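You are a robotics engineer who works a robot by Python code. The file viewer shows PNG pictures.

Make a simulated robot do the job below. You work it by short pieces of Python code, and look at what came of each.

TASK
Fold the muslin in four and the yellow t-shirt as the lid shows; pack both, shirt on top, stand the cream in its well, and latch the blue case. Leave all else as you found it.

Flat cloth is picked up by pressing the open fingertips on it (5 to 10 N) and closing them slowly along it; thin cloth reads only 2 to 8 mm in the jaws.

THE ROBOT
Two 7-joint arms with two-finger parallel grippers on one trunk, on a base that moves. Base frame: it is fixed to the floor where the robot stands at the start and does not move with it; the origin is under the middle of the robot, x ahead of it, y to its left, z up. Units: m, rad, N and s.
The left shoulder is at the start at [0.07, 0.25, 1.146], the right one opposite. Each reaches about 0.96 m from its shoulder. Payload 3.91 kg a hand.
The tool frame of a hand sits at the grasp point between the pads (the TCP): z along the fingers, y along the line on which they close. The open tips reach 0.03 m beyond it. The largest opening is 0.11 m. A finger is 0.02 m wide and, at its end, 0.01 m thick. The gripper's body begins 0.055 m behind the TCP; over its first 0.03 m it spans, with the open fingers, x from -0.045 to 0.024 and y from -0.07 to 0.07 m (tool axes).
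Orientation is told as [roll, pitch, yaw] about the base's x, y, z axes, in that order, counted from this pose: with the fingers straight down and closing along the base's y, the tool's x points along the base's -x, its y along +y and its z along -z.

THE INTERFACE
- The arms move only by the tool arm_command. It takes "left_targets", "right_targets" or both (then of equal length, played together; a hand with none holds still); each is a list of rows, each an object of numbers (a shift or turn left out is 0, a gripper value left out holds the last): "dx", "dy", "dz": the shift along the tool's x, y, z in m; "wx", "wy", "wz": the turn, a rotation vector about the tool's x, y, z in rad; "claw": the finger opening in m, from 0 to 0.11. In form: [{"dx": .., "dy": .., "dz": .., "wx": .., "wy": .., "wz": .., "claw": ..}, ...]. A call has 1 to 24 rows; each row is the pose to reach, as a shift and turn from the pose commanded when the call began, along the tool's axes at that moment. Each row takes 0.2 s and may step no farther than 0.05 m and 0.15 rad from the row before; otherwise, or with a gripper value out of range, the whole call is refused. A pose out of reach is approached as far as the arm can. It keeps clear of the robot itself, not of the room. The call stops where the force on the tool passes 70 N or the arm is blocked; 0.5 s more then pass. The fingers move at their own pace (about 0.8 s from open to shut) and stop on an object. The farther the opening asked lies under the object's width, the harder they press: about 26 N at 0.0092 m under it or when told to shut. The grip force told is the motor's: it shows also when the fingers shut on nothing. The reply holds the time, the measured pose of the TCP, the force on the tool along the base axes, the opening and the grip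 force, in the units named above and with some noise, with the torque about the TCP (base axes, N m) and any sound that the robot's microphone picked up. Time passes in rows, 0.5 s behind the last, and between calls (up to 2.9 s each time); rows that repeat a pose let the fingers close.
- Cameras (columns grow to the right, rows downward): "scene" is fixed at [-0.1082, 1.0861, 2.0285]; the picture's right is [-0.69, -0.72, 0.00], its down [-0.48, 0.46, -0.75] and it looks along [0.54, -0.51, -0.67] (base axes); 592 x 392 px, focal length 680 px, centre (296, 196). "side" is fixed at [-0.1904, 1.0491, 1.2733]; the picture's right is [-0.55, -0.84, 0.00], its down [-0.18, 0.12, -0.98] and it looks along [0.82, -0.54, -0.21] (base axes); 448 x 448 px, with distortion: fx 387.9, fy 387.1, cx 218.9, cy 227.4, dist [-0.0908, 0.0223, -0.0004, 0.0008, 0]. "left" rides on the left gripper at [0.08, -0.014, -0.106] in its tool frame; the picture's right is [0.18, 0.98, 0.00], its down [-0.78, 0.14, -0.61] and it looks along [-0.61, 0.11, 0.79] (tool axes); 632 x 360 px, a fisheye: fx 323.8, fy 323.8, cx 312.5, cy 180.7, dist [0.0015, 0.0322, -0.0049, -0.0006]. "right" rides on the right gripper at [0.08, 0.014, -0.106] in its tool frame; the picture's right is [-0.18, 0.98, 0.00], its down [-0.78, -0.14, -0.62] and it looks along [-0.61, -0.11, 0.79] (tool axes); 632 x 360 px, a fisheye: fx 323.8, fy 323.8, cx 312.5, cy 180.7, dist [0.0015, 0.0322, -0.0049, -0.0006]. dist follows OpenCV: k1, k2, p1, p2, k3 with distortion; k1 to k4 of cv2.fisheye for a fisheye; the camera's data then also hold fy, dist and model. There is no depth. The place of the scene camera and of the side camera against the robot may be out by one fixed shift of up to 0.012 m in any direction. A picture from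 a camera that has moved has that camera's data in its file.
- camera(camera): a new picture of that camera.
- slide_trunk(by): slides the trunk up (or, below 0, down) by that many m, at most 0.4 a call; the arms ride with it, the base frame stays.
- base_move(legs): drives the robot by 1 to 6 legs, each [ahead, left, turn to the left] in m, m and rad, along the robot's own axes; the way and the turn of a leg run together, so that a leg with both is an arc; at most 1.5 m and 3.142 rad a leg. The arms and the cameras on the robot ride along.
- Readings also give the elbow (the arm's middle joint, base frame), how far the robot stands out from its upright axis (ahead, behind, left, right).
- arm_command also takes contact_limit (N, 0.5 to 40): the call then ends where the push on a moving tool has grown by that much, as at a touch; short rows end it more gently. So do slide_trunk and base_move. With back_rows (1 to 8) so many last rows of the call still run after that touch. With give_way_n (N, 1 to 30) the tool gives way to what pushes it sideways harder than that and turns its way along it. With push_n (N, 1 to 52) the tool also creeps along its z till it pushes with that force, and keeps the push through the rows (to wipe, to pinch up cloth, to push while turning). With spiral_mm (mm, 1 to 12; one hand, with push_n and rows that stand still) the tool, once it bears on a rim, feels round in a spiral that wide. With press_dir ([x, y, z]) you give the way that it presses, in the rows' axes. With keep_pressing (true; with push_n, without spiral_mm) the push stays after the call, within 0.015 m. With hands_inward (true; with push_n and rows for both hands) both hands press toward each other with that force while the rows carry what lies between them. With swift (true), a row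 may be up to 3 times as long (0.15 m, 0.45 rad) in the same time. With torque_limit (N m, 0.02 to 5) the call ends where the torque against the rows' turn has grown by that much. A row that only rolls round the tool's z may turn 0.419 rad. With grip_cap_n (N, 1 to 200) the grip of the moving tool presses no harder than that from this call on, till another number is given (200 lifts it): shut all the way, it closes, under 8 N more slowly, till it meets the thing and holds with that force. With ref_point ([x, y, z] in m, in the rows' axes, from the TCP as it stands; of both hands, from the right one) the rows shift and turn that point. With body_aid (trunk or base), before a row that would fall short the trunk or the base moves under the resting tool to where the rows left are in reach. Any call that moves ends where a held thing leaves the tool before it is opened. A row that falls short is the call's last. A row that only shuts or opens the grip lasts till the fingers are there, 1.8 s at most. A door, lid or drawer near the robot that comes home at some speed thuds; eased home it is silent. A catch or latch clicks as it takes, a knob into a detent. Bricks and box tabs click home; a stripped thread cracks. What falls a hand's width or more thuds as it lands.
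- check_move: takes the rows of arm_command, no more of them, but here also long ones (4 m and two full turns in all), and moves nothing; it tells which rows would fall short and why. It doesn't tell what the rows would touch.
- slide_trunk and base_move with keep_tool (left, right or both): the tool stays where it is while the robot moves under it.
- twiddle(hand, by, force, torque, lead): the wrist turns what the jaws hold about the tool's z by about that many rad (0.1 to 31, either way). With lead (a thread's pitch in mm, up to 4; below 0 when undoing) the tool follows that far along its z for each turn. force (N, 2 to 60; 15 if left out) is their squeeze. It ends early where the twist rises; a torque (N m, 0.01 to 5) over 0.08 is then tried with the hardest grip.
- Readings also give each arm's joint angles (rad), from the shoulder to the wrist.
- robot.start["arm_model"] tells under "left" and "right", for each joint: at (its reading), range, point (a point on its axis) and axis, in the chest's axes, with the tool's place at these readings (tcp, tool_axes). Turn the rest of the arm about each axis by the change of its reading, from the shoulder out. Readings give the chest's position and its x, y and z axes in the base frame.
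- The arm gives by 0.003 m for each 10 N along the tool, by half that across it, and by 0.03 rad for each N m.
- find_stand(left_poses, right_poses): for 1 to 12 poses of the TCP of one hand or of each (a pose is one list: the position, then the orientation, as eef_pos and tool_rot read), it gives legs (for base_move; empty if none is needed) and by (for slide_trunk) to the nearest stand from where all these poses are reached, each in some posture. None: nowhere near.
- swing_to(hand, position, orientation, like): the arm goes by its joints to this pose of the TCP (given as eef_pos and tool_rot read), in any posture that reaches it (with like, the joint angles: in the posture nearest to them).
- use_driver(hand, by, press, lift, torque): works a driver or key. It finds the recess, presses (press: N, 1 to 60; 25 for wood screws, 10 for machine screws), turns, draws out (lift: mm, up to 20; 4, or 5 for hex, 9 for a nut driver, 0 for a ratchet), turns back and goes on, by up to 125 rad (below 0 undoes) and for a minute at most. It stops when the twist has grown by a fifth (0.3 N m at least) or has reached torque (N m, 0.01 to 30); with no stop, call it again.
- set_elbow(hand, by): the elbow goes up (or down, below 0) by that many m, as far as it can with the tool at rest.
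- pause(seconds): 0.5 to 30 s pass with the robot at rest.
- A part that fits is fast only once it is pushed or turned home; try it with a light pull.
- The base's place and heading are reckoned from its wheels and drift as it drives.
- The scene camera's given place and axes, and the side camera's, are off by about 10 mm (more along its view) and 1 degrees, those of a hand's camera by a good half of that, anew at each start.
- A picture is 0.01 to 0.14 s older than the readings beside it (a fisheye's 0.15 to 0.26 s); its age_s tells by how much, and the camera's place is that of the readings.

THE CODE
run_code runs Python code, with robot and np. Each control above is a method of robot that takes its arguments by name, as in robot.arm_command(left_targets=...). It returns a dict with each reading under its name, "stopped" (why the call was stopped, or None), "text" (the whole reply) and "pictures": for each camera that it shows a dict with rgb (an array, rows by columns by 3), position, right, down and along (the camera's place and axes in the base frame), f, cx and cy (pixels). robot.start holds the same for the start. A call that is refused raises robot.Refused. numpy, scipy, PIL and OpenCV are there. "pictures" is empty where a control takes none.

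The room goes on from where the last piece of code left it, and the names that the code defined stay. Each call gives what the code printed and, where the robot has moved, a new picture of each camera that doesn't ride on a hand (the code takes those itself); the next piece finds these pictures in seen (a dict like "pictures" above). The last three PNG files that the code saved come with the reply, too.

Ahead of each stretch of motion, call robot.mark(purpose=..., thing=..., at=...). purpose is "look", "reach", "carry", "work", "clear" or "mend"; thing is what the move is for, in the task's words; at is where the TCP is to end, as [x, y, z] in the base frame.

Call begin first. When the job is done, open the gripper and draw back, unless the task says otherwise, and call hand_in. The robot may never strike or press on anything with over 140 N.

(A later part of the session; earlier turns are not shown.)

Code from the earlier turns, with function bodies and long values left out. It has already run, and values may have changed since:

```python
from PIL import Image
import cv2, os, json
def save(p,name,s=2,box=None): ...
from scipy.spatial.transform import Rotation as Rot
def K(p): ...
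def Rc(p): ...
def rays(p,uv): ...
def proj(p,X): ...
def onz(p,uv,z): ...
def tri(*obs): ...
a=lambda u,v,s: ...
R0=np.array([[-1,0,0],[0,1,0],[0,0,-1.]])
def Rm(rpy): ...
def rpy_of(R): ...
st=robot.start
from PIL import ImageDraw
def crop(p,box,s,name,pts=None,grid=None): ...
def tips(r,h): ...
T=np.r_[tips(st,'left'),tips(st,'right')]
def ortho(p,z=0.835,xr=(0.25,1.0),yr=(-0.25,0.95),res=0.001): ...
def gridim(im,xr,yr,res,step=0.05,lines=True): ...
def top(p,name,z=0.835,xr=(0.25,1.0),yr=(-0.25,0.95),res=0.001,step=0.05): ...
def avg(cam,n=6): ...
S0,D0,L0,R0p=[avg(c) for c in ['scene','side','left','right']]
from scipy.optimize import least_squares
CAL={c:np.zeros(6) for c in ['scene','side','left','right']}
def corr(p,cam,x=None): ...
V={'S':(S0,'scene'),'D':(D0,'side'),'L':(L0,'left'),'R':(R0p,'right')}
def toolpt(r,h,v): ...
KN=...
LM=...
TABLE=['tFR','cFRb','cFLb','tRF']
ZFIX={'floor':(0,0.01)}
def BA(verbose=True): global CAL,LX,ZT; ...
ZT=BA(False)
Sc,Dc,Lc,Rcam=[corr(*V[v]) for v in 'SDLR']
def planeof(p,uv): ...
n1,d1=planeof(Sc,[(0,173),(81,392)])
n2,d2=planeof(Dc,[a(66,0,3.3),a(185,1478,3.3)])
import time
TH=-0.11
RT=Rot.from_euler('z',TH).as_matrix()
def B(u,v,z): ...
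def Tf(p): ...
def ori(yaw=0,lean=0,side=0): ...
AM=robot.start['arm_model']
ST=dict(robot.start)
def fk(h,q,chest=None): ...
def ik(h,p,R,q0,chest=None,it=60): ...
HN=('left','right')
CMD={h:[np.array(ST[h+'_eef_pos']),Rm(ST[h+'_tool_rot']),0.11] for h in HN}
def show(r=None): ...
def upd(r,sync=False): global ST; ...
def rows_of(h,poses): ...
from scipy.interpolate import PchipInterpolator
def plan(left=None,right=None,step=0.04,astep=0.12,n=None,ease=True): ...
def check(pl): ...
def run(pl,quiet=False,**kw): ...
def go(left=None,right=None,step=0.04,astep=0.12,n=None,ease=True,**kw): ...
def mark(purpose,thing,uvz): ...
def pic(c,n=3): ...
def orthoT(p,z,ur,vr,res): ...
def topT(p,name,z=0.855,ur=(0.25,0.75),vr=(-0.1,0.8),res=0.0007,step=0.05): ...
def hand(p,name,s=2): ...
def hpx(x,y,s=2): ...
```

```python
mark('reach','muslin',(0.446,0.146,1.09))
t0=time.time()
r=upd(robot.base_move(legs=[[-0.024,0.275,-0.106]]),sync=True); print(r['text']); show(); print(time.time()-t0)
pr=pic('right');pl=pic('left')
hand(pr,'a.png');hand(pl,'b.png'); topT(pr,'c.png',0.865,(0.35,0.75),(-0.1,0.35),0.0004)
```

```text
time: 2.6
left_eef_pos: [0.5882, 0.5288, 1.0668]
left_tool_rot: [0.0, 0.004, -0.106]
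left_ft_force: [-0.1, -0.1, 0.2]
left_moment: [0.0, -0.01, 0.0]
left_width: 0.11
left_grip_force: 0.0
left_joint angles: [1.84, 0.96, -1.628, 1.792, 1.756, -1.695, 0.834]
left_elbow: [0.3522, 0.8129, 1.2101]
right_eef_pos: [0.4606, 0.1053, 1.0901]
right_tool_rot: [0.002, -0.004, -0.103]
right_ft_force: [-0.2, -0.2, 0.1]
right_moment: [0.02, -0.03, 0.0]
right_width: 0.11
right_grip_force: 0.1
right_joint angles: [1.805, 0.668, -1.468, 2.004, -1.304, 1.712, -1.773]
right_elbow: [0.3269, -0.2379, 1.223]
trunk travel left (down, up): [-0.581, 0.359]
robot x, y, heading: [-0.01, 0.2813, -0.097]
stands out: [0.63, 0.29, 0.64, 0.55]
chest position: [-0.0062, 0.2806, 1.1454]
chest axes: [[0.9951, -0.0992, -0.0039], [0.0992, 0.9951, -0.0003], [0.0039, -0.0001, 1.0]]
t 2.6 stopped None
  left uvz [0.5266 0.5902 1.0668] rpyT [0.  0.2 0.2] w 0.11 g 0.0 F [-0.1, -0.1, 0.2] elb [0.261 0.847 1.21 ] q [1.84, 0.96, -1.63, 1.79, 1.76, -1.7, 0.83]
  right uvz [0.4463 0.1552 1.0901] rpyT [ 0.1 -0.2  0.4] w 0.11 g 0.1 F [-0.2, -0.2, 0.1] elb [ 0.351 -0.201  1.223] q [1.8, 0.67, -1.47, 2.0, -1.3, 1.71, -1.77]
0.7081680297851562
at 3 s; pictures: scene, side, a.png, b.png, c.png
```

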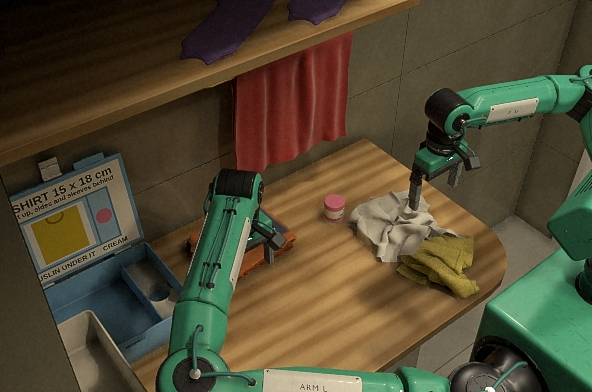

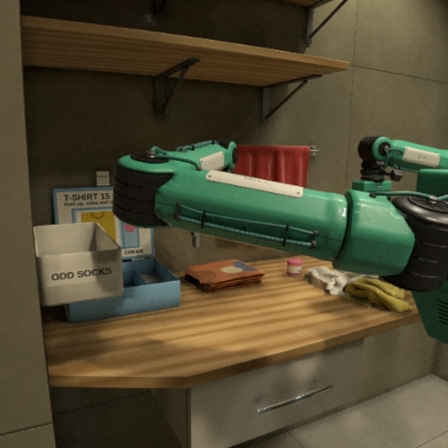

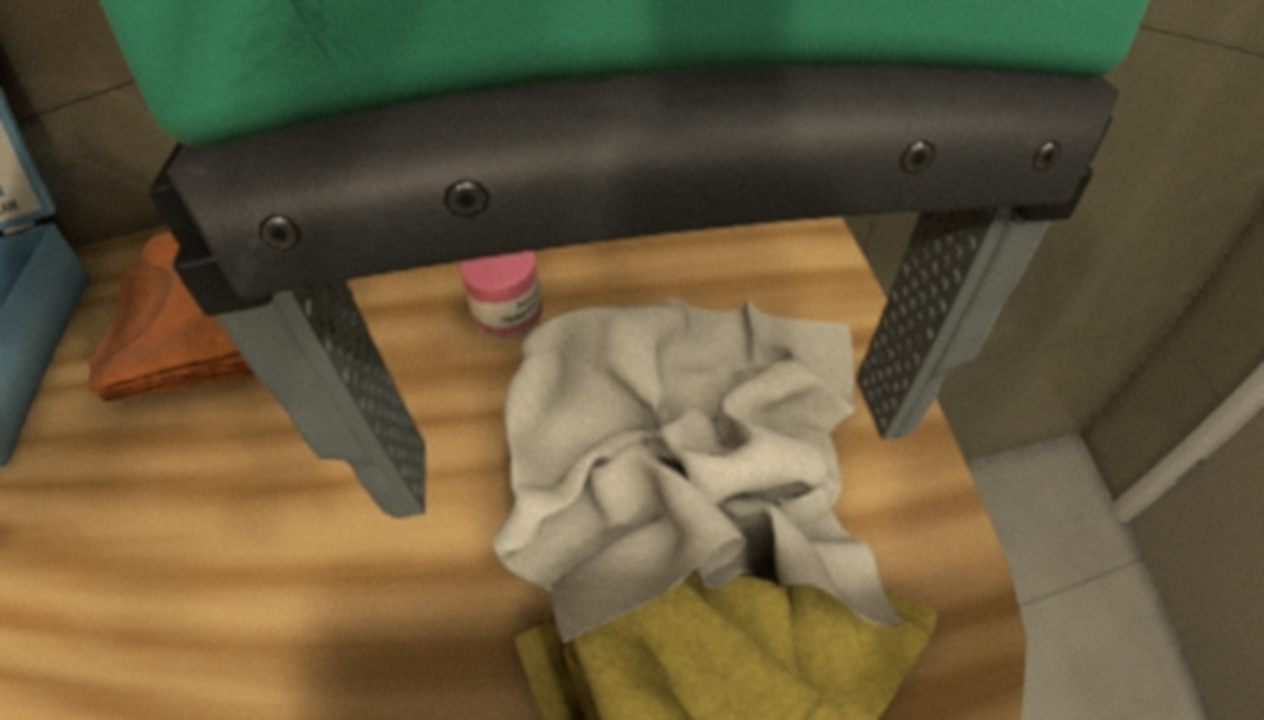

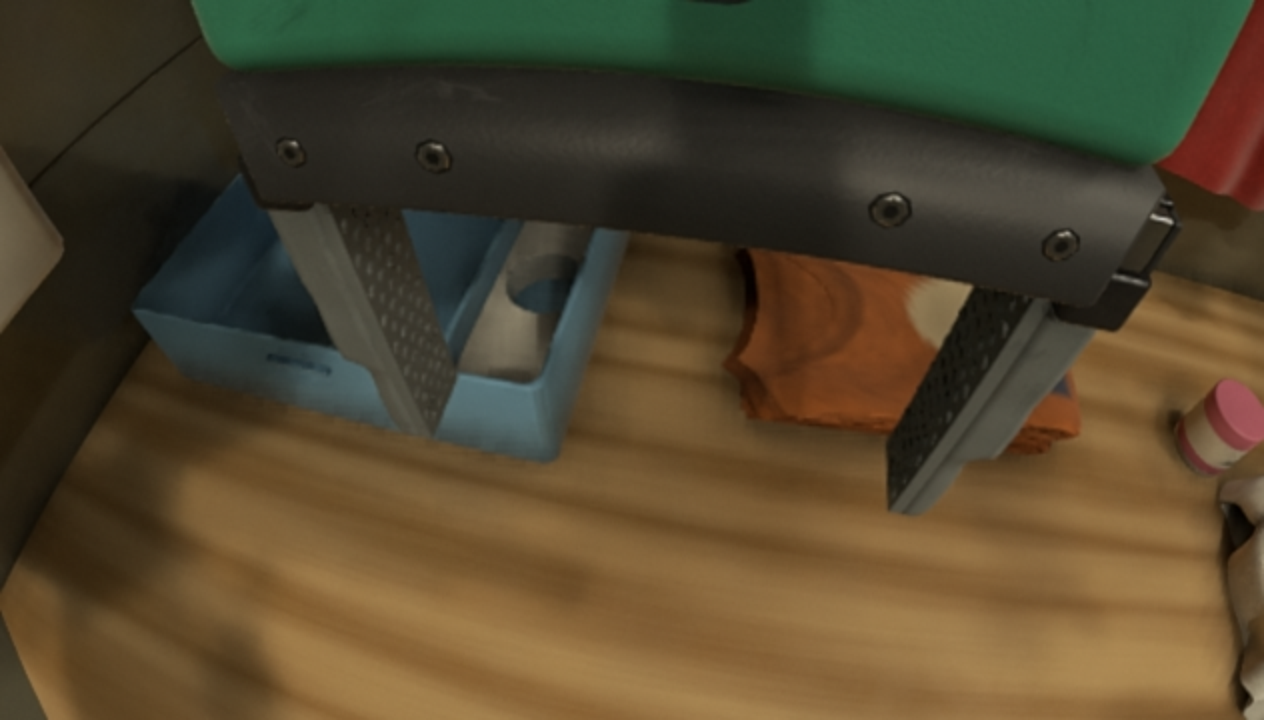

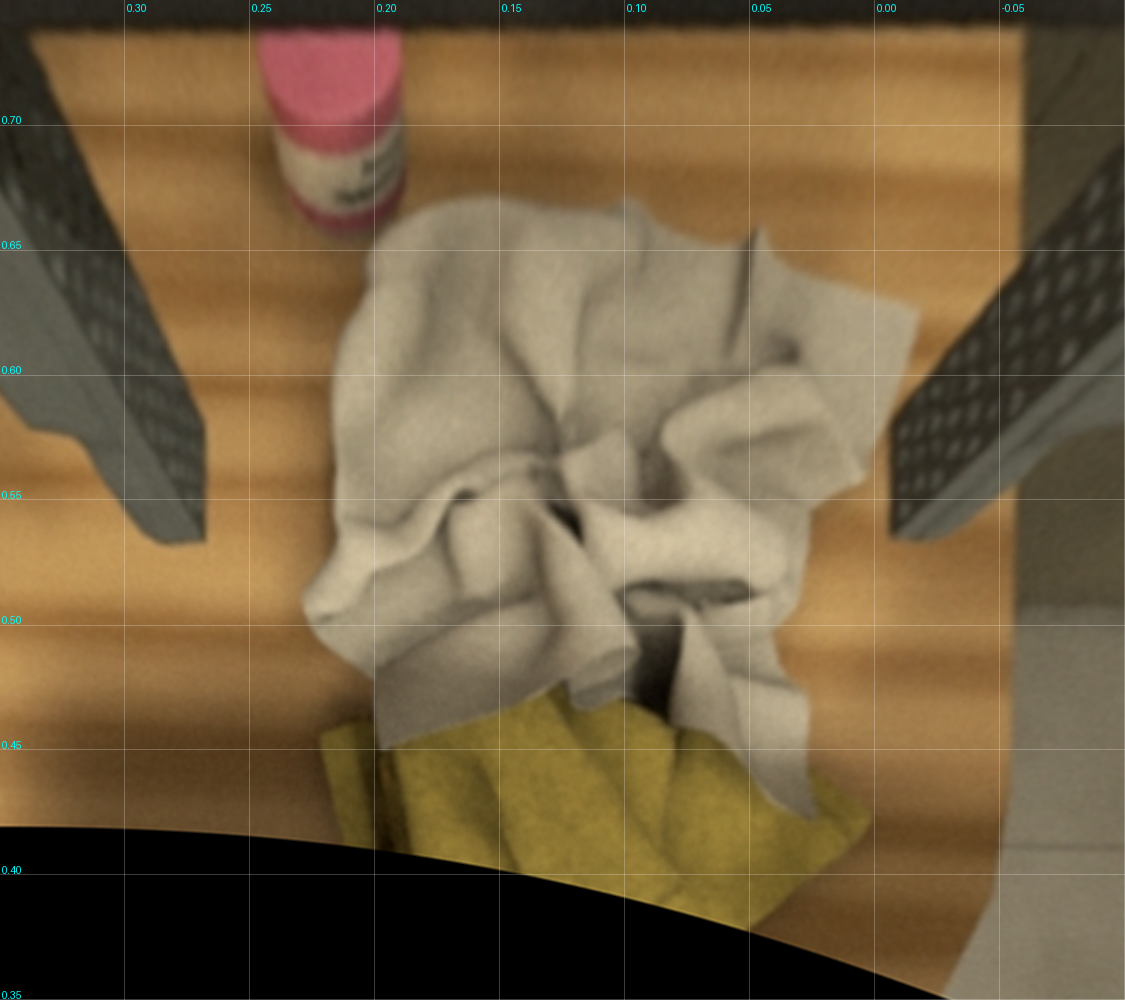

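```python
S1=pic('scene',6);D1=pic('side',6)
def triT(*o): 
    X,e=tri(*o); return Tf(X),e
print('A',triT((pr,hpx(851,325)),(S1,(415.2,187.5))),Tf(LX['musA']),Tf(onz(pr,[hpx(851,325)],0.853)))
print('B',triT((pr,hpx(566,641)),(S1,(398.5,255))),triT((pr,hpx(566,641)),(Rcam,(568,7.5))))
print('C',triT((pr,hpx(900,626)),(S1,(465,237.5))))
print('shirt corner',triT((pr,hpx(937,612)),(S1,(472.5,235))))
print('case FR',Tf(onz(pl,[hpx(540,381)],0.9245)),Tf(LX['cFRt']),Tf(onz(pl,[hpx(134,310)],0.9245)))
crop(S1,(345,175,495,305),8,'a.png',np.r_[tips(ST,'right')],10)
crop(D1,(290,250,430,325),9,'b.png',None,10)
im=Image.fromarray(pr['rgb'][::-1,::-1]).crop((230,220,490,360)); im.resize((1300,700),Image.BICUBIC).save('c.png')
```

```text
A (array([ 0.6398, -0.0304,  0.8483]), [0.001, 0.001]) [ 0.639  -0.0287  0.8507] [[ 0.6349 -0.0272  0.853 ]]
B (array([0.4584, 0.2002, 0.8849]), [0.0134, 0.0134]) (array([0.4425, 0.1937, 0.9036]), [0.0014, 0.0014])
C (array([0.4208, 0.0299, 0.8756]), [0.0007, 0.0007])
shirt corner (array([ 0.4232, -0.0009,  0.8629]), [0.0009, 0.0009])
case FR [[0.6146 0.6593 0.9245]] [0.6127 0.6597 0.9252] [[0.6132 0.9416 0.9245]]
at 3 s; pictures: a.png, b.png, c.png
```

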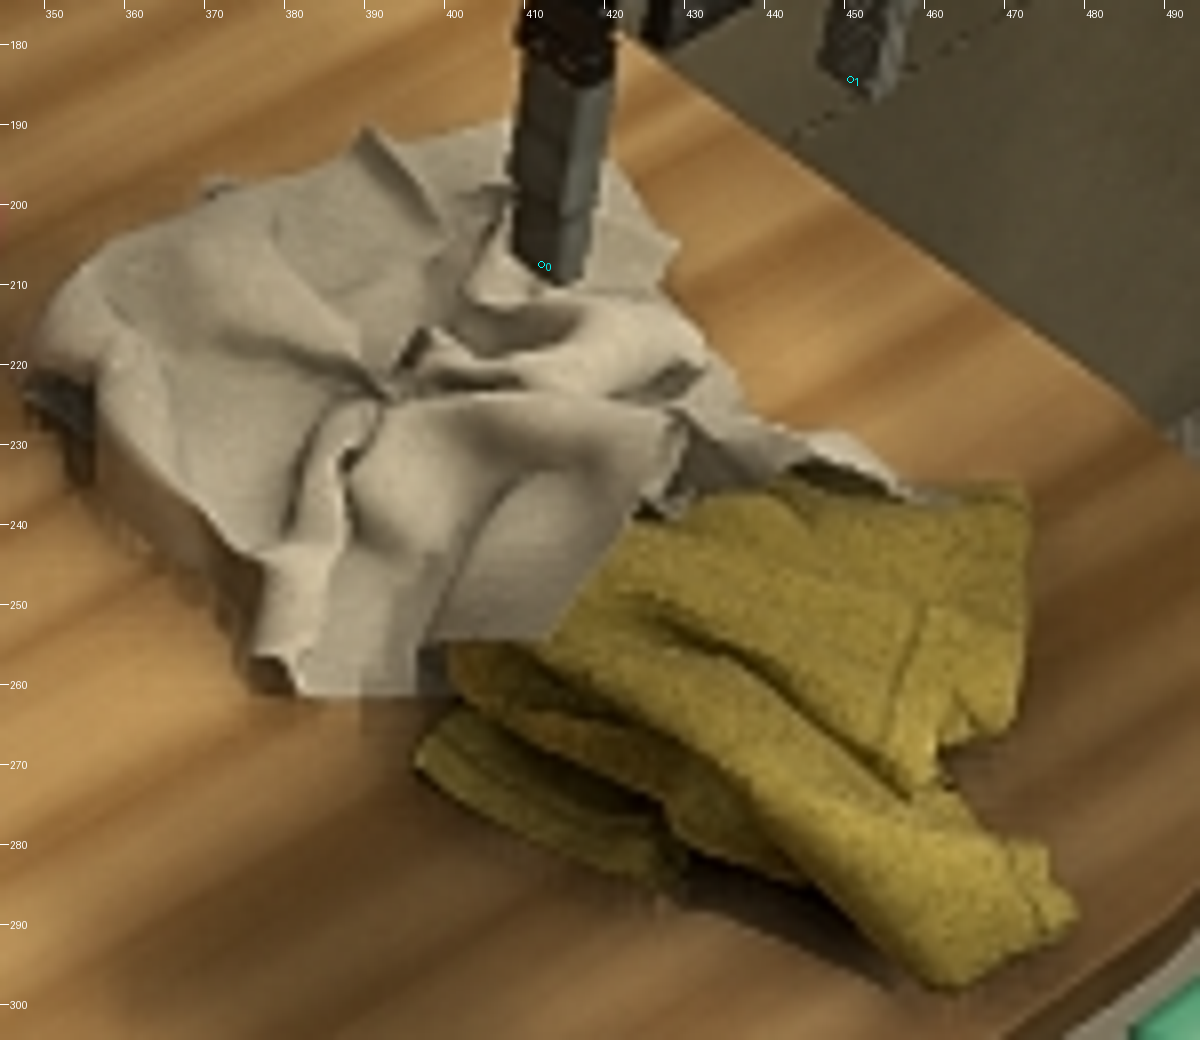

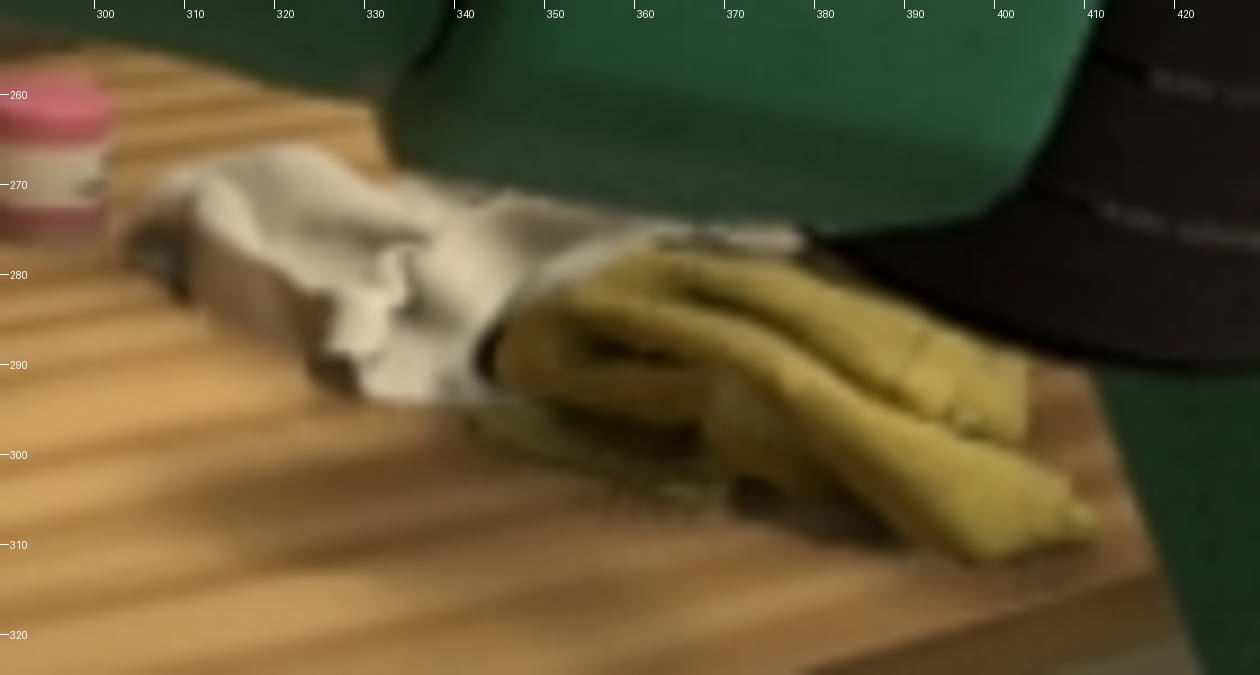

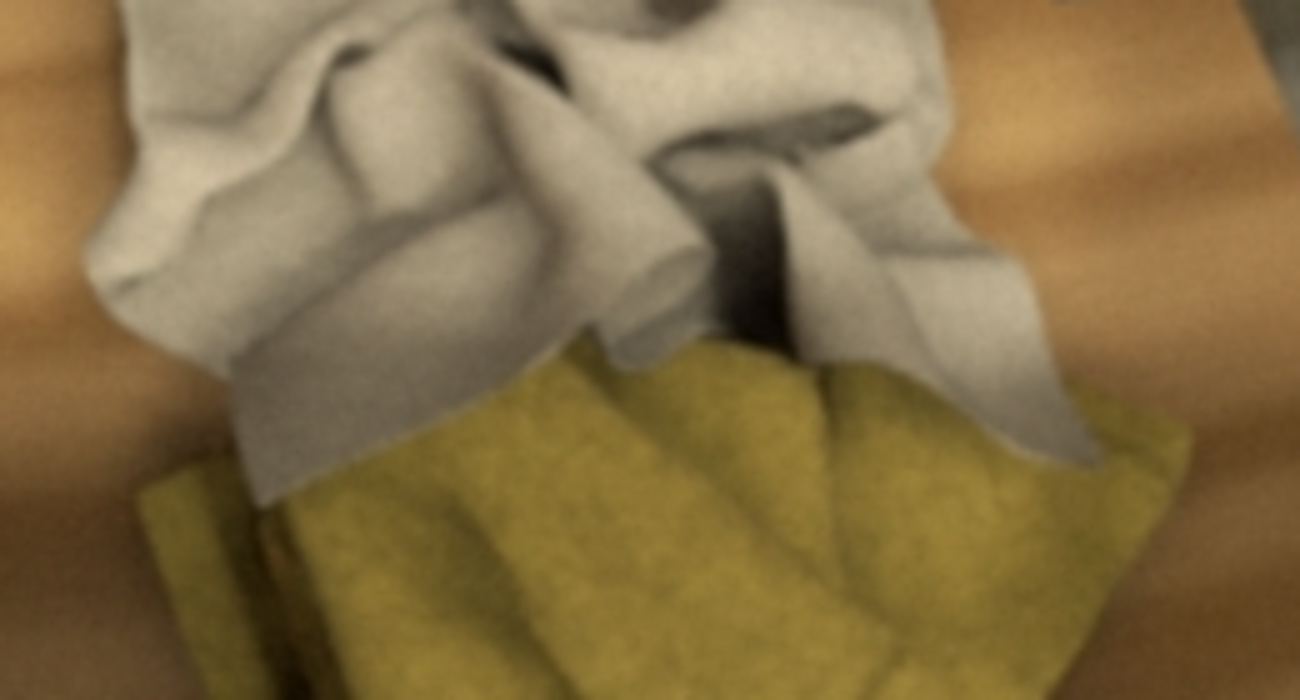

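```python
mark('reach','muslin',(0.623,-0.003,0.885))
p_=plan(right=[((0.56,0.06,1.02),ori(-40),0.07),((0.622,-0.003,0.925),ori(-62),0.036)])
check(p_); run(p_)
pr=pic('right'); hand(pr,'a.png')
def markpts(im,pts,ur,vr,res,col='red'):
    d=ImageDraw.Draw(im)
    for q in pts:
        x=(vr[1]-q[1])/res;y=(ur[1]-q[0])/res; d.ellipse([x-3,y-3,x+3,y+3],outline=col)
    return im
def foot(h,r=None):
    r=r or ST; w=r[h+'_width']/2
    return [Tf(toolpt(r,h,(x,s*y,0.03))) for s in(1,-1) for x in(-.01,.01) for y in(w,w+.01)]
ur,vr=(0.54,0.70),(-0.07,0.09)
markpts(topT(pr,None,0.853,ur,vr,0.0002,0.02),foot('right'),ur,vr,0.0002).save('b.png')
```

```text
check: every row is in reach
  | right joints allow a turn about the tool's z of: [4.189, -1.571]
t 6.0 stopped None
  left uvz [0.5265 0.5899 1.0669] rpyT [0.  0.2 0.2] w 0.11 g 0.1 F [-0.1, 0.1, 0.1] elb [0.261 0.847 1.21 ] q [1.84, 0.96, -1.63, 1.79, 1.76, -1.7, 0.83]
  right uvz [ 0.6208 -0.003   0.9256] rpyT [ -0.2   0.  -62.1] w 0.0362 g 0.0 F [-0.3, 0.2, 0.2] elb [ 0.331 -0.237  1.147] q [1.58, 0.78, -1.66, 1.52, -1.56, 1.49, -1.32]
at 6 s; pictures: scene, side, a.png, b.png
```

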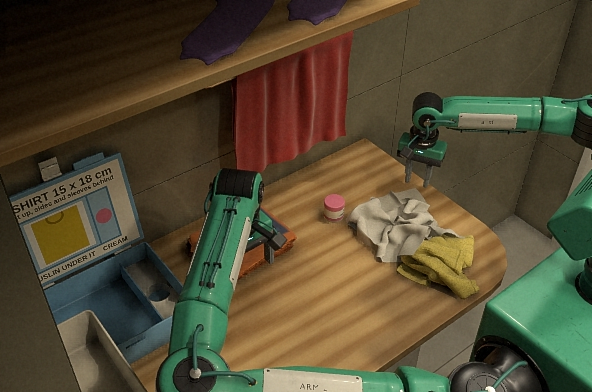

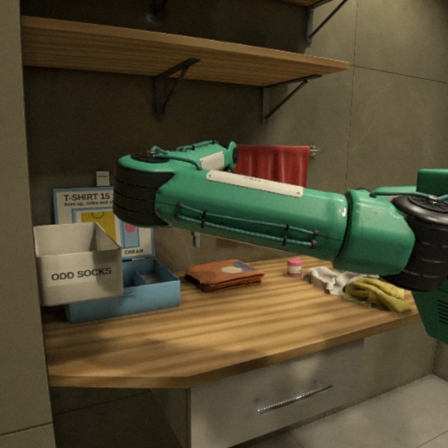

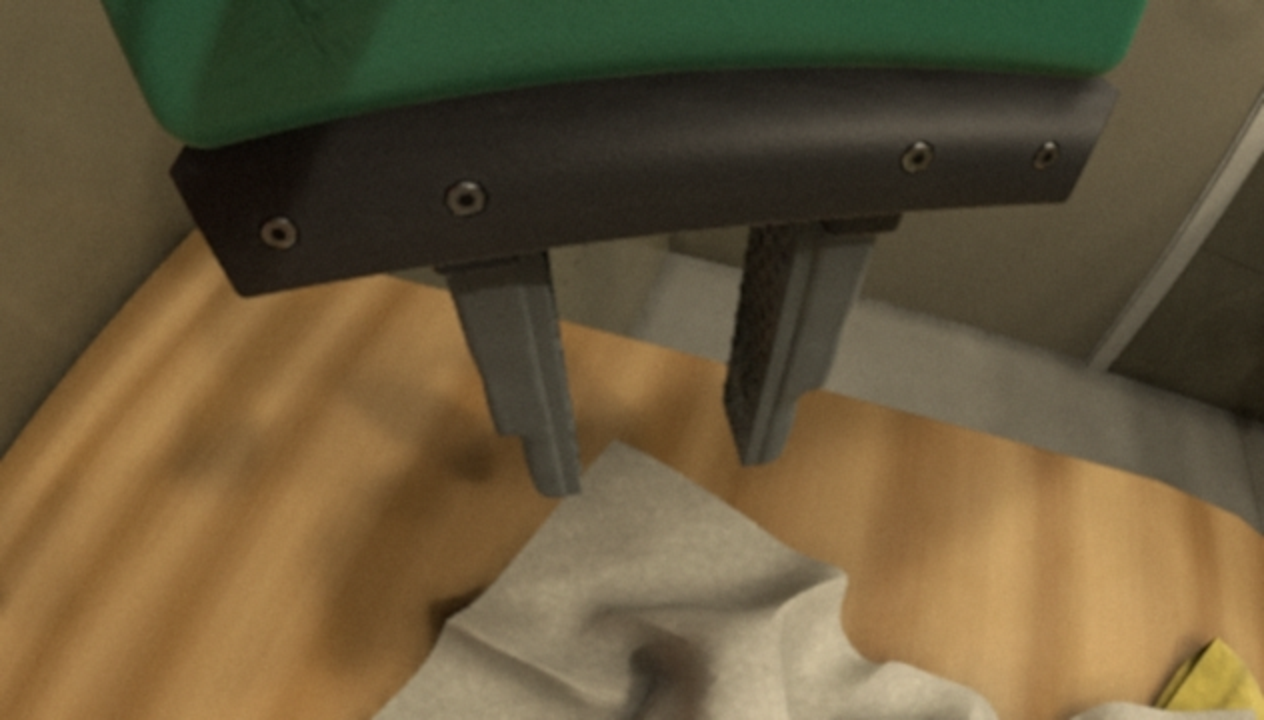

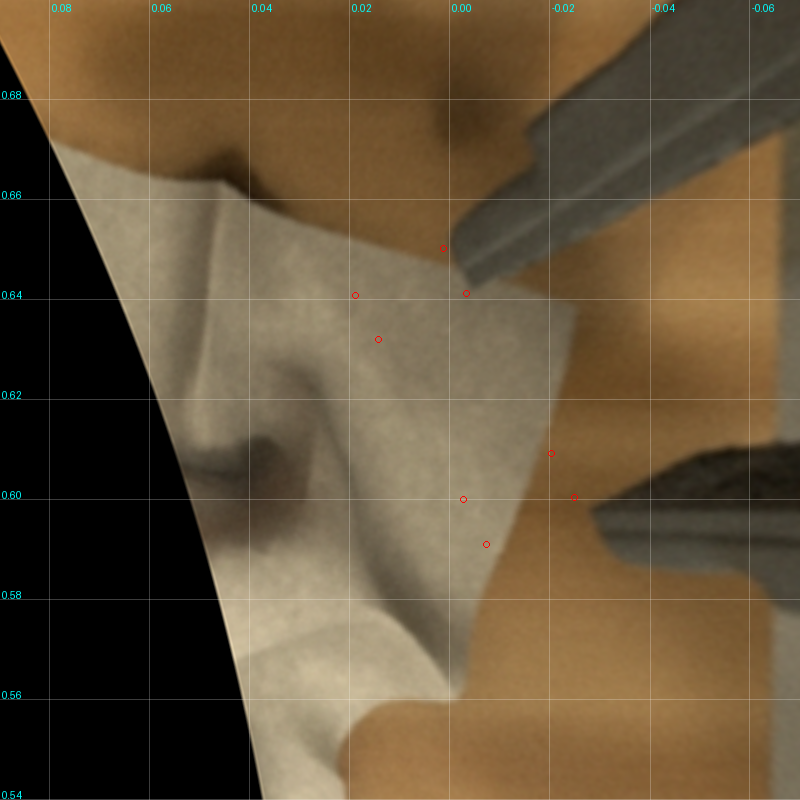

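```python
def hold_rows(hs,claws):
    return {h:[(CMD[h][0],CMD[h][1],c) for c in claws] for h in hs}
t0=time.time()
go(right=[((0.622,0.0,0.888),None,None)],step=0.02,quiet=True)
r=run(hold_rows(['right'],[0.036,0.036,0.036,0.029,0.022,0.015,0.0,0.0,0.0]),push_n=6)
print(r['text'],time.time()-t0)
pr=pic('right'); hand(pr,'a.png')
```

```text
| right joints allow a turn about the tool's z of: [4.189, -1.571]
  | right joints allow a turn about the tool's z of: [4.189, -1.571]
t 14.5 stopped None
  left uvz [0.5264 0.5901 1.067 ] rpyT [0.  0.2 0.2] w 0.11 g 0.0 F [-0.1, 0.2, -0.1] elb [0.261 0.847 1.21 ] q [1.84, 0.96, -1.63, 1.79, 1.76, -1.7, 0.83]
  right uvz [0.621  0.0008 0.8826] rpyT [  0.2  -0.1 -62.2] w 0.0 g 15.7 F [0.8, 0.1, 5.6] elb [ 0.334 -0.234  1.127] q [1.52, 0.77, -1.67, 1.5, -1.61, 1.43, -1.31]
time: 14.5
left_eef_pos: [0.588, 0.5287, 1.067]
left_tool_rot: [0.0, 0.004, -0.106]
left_ft_force: [-0.1, 0.2, -0.1]
left_mean force: [-0.16, 0.06, 0.04]
left_moment: [-0.03, -0.01, 0.01]
left_width: 0.11
left_grip_force: 0.0
left_joint angles: [1.84, 0.958, -1.63, 1.792, 1.756, -1.695, 0.834]
left_elbow: [0.3522, 0.8129, 1.2101]
right_eef_pos: [0.6173, -0.0674, 0.8826]
right_tool_rot: [0.003, -0.002, -1.196]
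right_ft_force: [0.8, 0.1, 5.6]
right_mean force: [0.08, 0.21, 5.24]
right_moment: [-0.02, 0.01, 0.0]
right_width: 0.0
right_grip_force: 15.7
right_joint angles: [1.515, 0.773, -1.669, 1.504, -1.607, 1.426, -1.309]
right_elbow: [0.306, -0.2691, 1.127]
right joints allow a turn about the tool's z of: [4.189, -1.571]
trunk travel left (down, up): [-0.581, 0.359]
robot x, y, heading: [-0.01, 0.2812, -0.097]
stands out: [0.72, 0.29, 0.64, 0.59]
chest position: [-0.0064, 0.2807, 1.1455]
chest axes: [[0.9951, -0.0993, -0.0036], [0.0993, 0.9951, -0.0004], [0.0036, 0.0001, 1.0]] 9.55537724494934
at 15 s; pictures: scene, side, a.png
```

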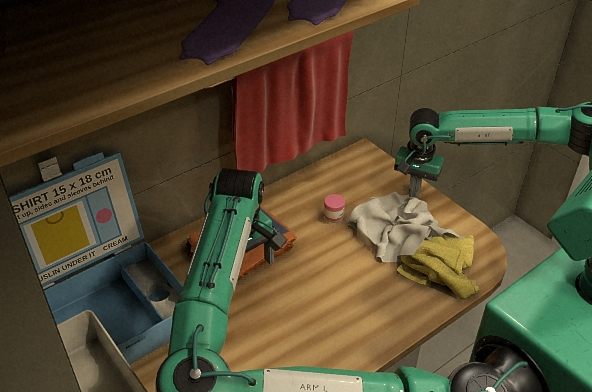

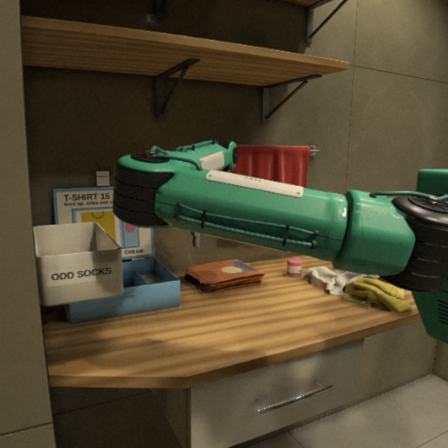

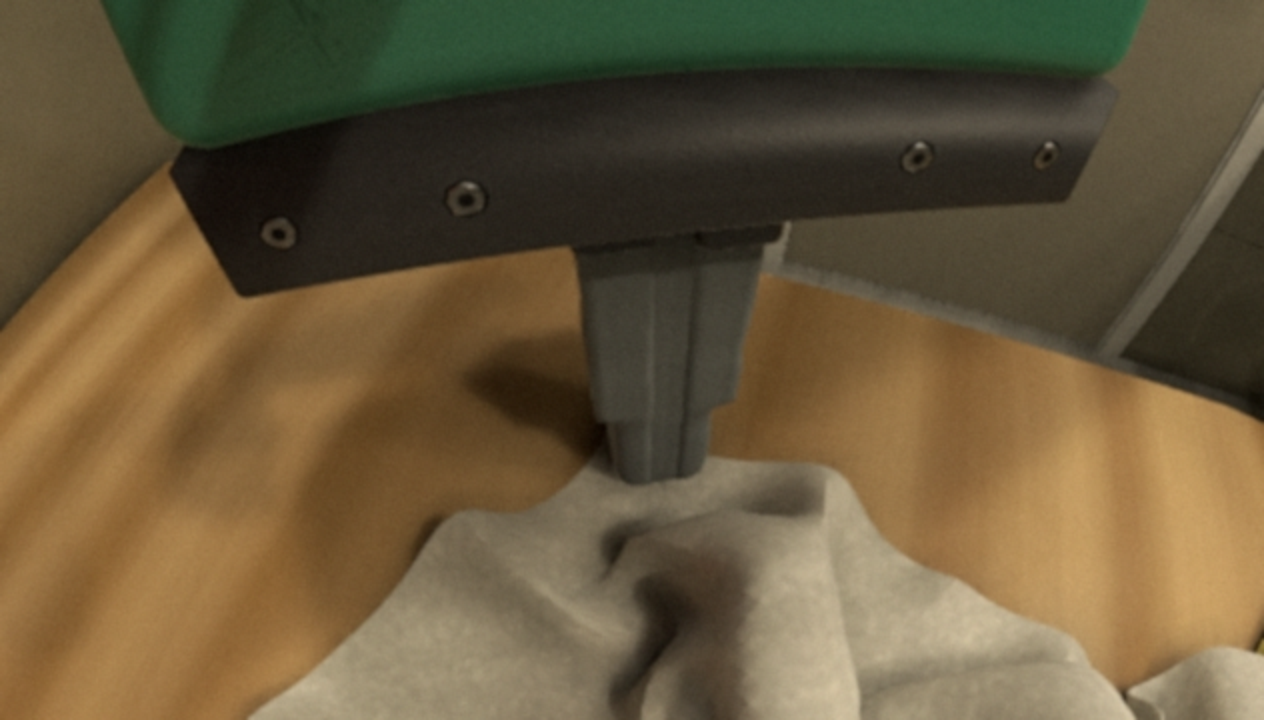

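```python
markpts(topT(pr,None,0.853,ur,vr,0.0002,0.02),foot('right'),ur,vr,0.0002).save('b.png')
im=Image.fromarray(pr['rgb'][::-1,::-1]).crop((260,180,420,300)); im.resize((1280,960),Image.BICUBIC).save('a.png')
crop(pic('scene',6),(345,155,495,285),8,'c.png',np.r_[tips(ST,'right')],10)
```

```text
at 15 s; pictures: b.png, a.png, c.png
```

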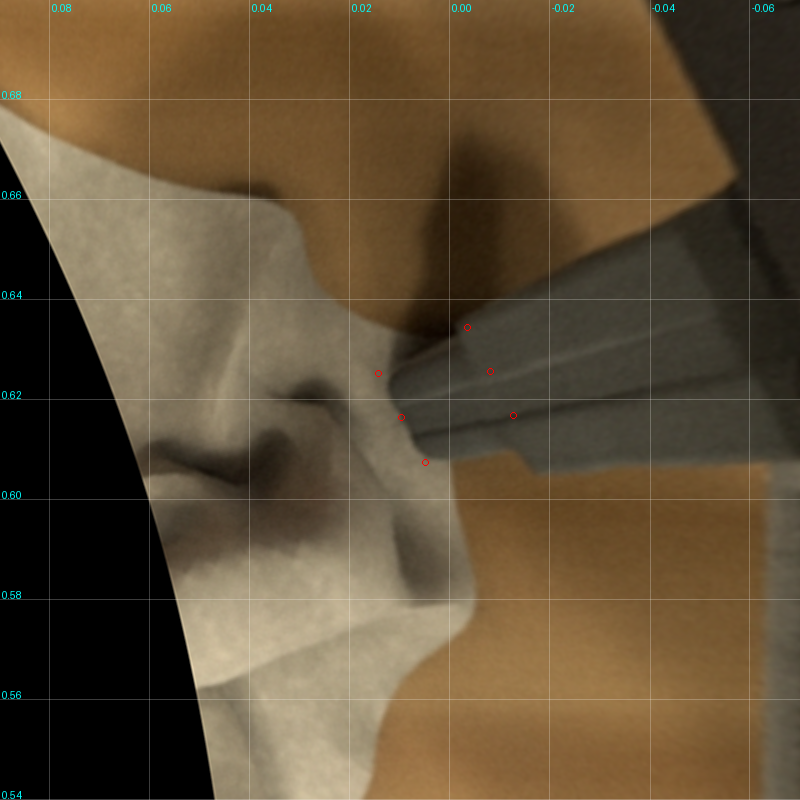

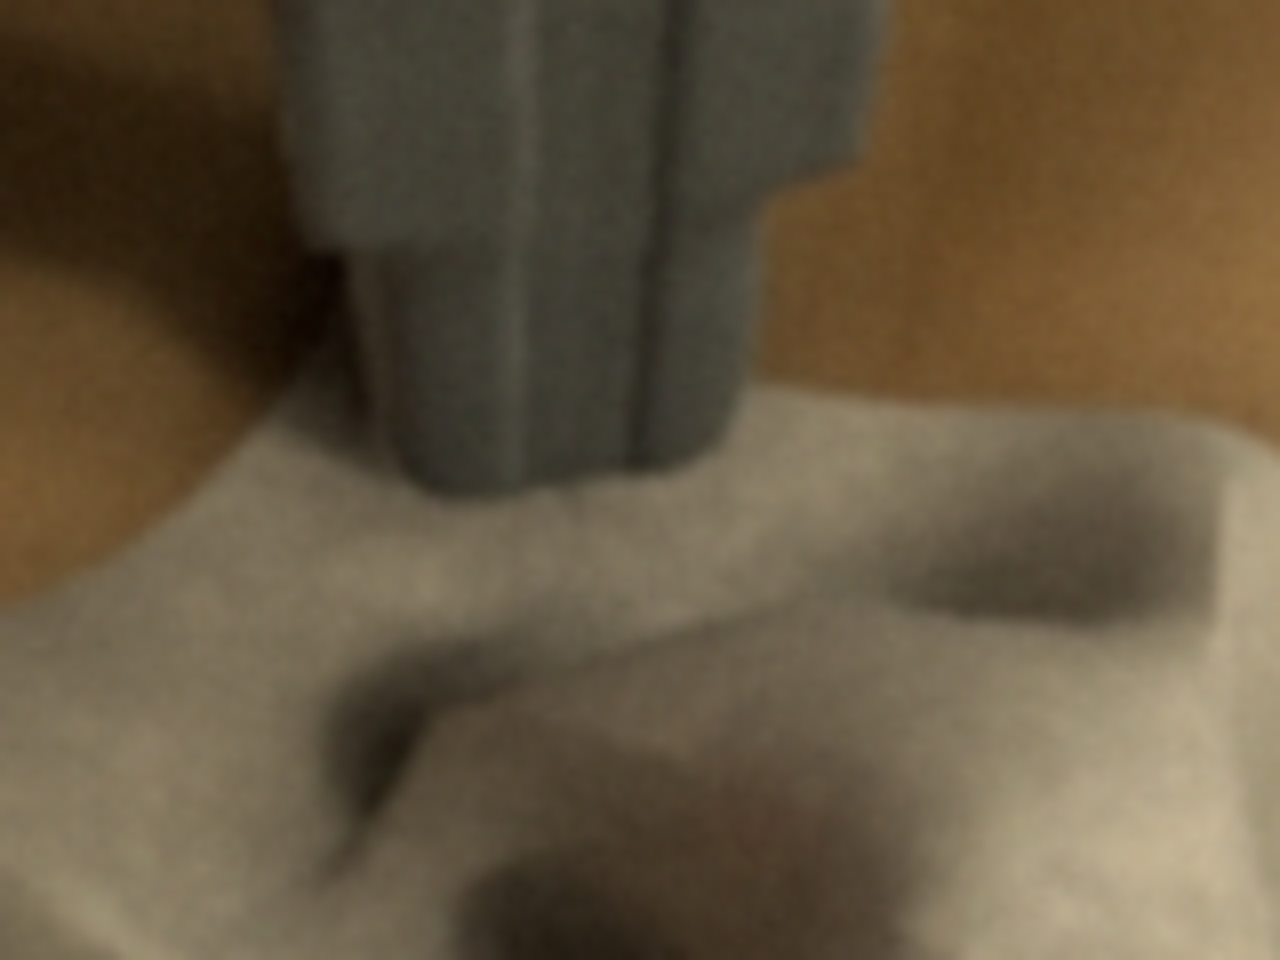

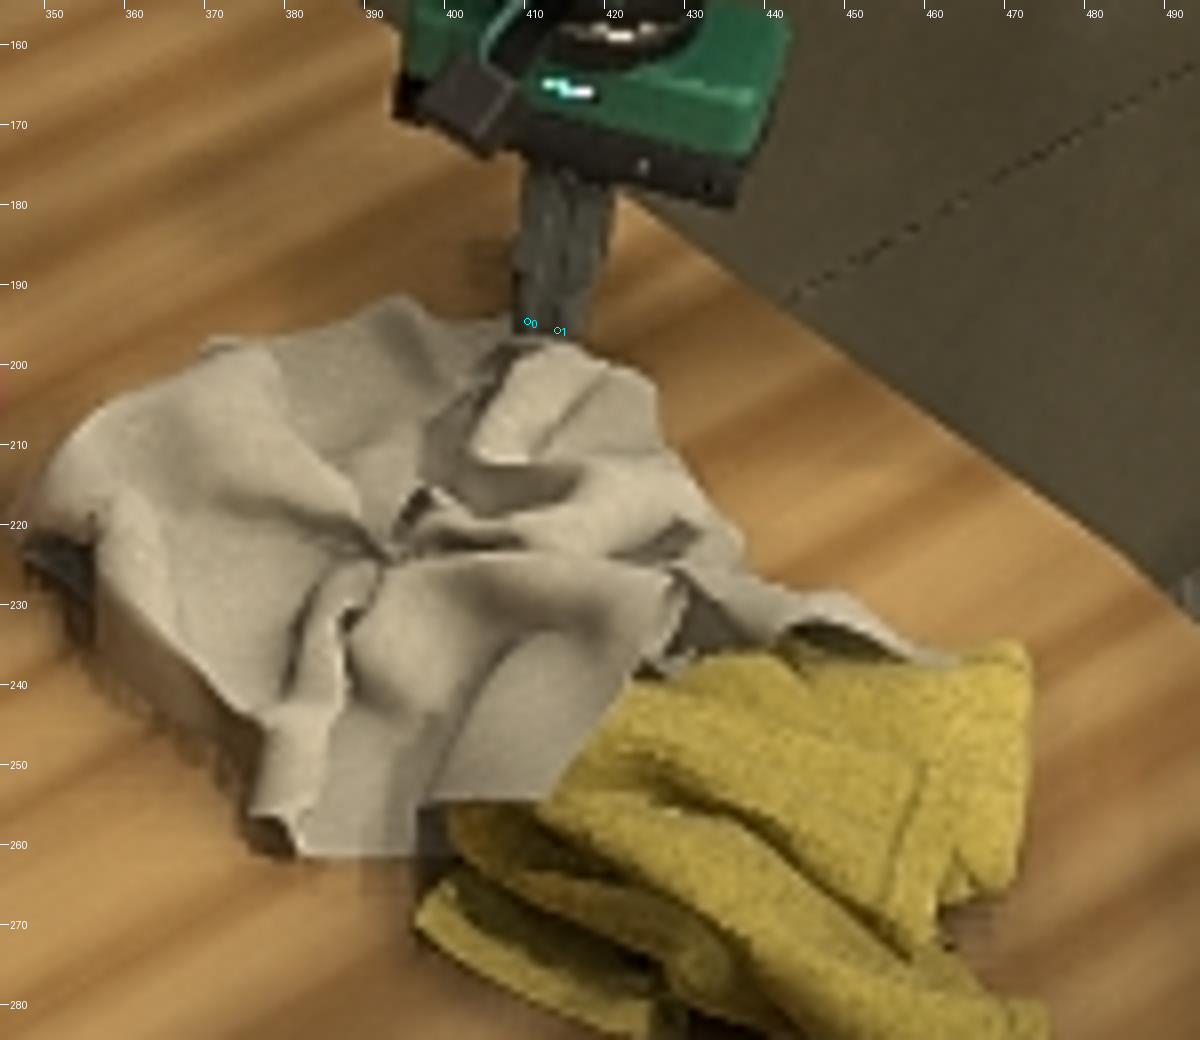

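```python
mark('carry','muslin',(0.62,0.01,1.0))
t0=time.time()
go(right=[((0.618,0.01,1.0),None,None)],step=0.025); print(time.time()-t0)
pr=pic('right'); hand(pr,'a.png')
crop(pic('scene',4),(335,115,515,305),6,'c.png',None,10)
```

```text
| right joints allow a turn about the tool's z of: [4.189, -1.571]
t 16.2 stopped None
  left uvz [0.5266 0.5899 1.0669] rpyT [0.  0.2 0.2] w 0.11 g 0.0 F [-0.1, 0.2, 0.0] elb [0.261 0.847 1.21 ] q [1.84, 0.96, -1.63, 1.79, 1.76, -1.7, 0.83]
  right uvz [0.6183 0.0093 0.9965] rpyT [  0.   -0.1 -62.2] w 0.0 g 16.0 F [-0.2, 0.2, 0.0] elb [ 0.334 -0.234  1.172] q [1.66, 0.77, -1.59, 1.53, -1.51, 1.61, -1.29]
1.4133350849151611
at 16 s; pictures: scene, side, a.png, c.png
```

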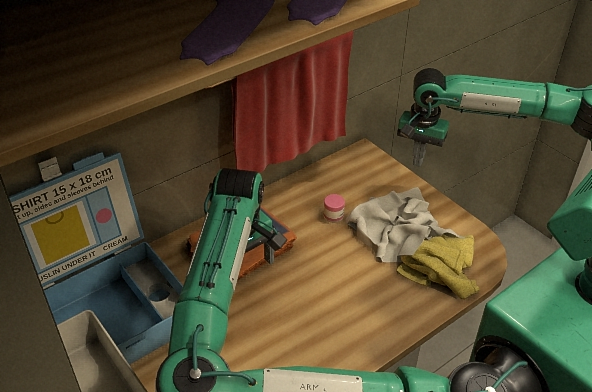

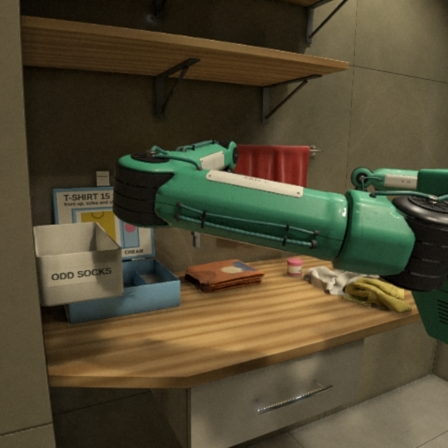

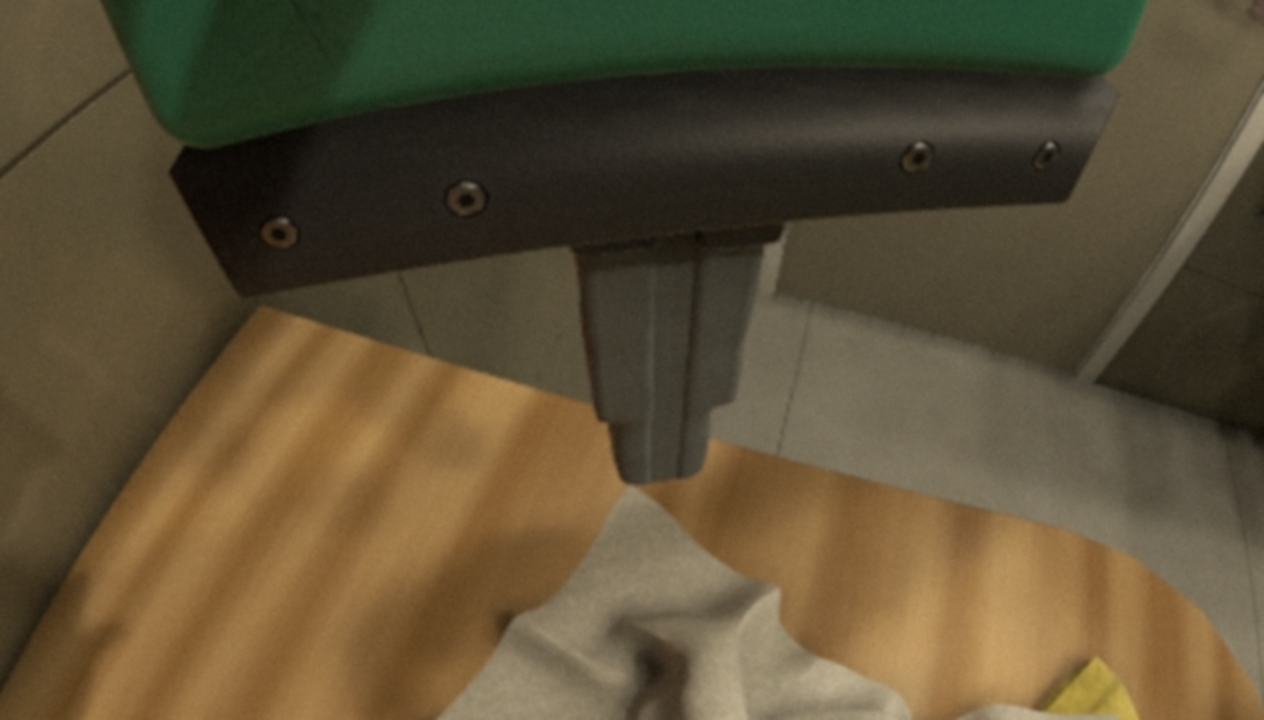

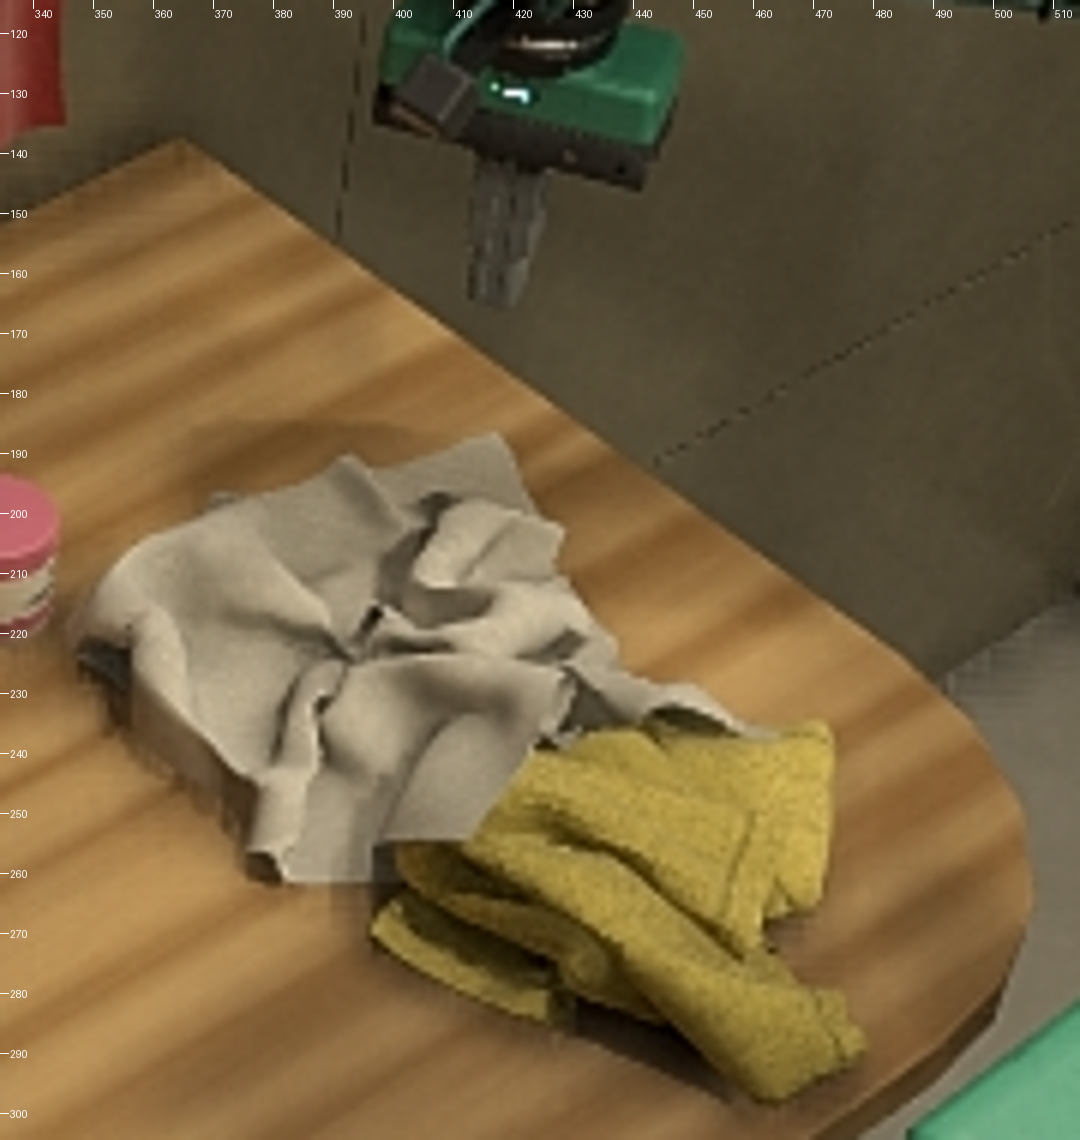

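```python
ur,vr=(0.52,0.70),(-0.07,0.13)
topT(pr,'b.png',0.853,ur,vr,0.0002,0.02)
```

```text
at 16 s; pictures: b.png
```

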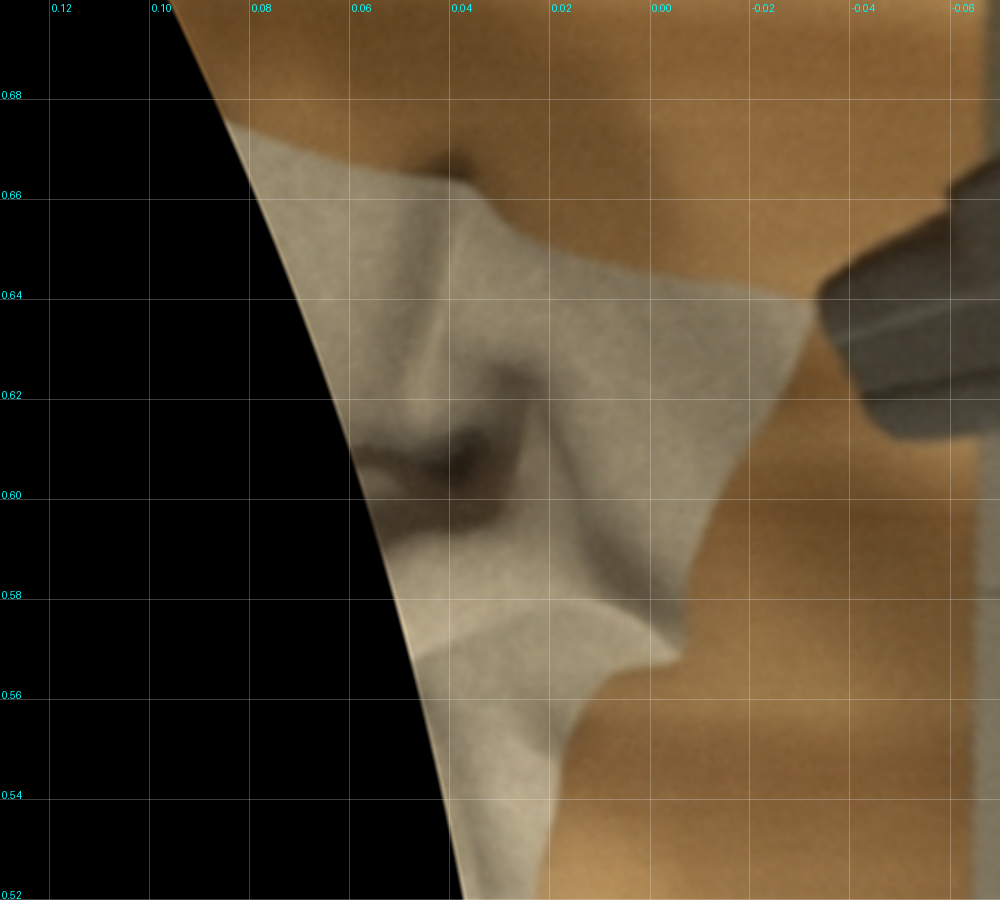

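```python
mark('mend','muslin',(0.634,0.0135,0.885))
go(right=[((0.632,0.013,0.925),ori(-12),0.05),((0.634,0.0135,0.889),None,0.05)],step=0.03,quiet=True)
r=run(hold_rows(['right'],[0.05,0.05,0.043,0.036,0.029,0.022,0.014,0.0,0.0,0.0]),push_n=7)
pr=pic('right'); hand(pr,'a.png')
```

```text
| right joints allow a turn about the tool's z of: [5.236, -0.698]
  | right joints allow a turn about the tool's z of: [5.236, -0.698]
t 26.4 stopped None
  left uvz [0.5262 0.59   1.0671] rpyT [0.  0.2 0.2] w 0.11 g 0.0 F [-0.1, 0.2, 0.2] elb [0.261 0.847 1.21 ] q [1.84, 0.96, -1.63, 1.79, 1.76, -1.7, 0.83]
  right uvz [0.6336 0.013  0.8823] rpyT [  0.   -0.2 -12. ] w 0.0054 g 3.2 F [-0.2, -0.9, 5.8] elb [ 0.344 -0.221  1.12 ] q [1.49, 0.73, -1.63, 1.45, -1.62, 1.44, -2.19]
at 26 s; pictures: scene, side, a.png
```

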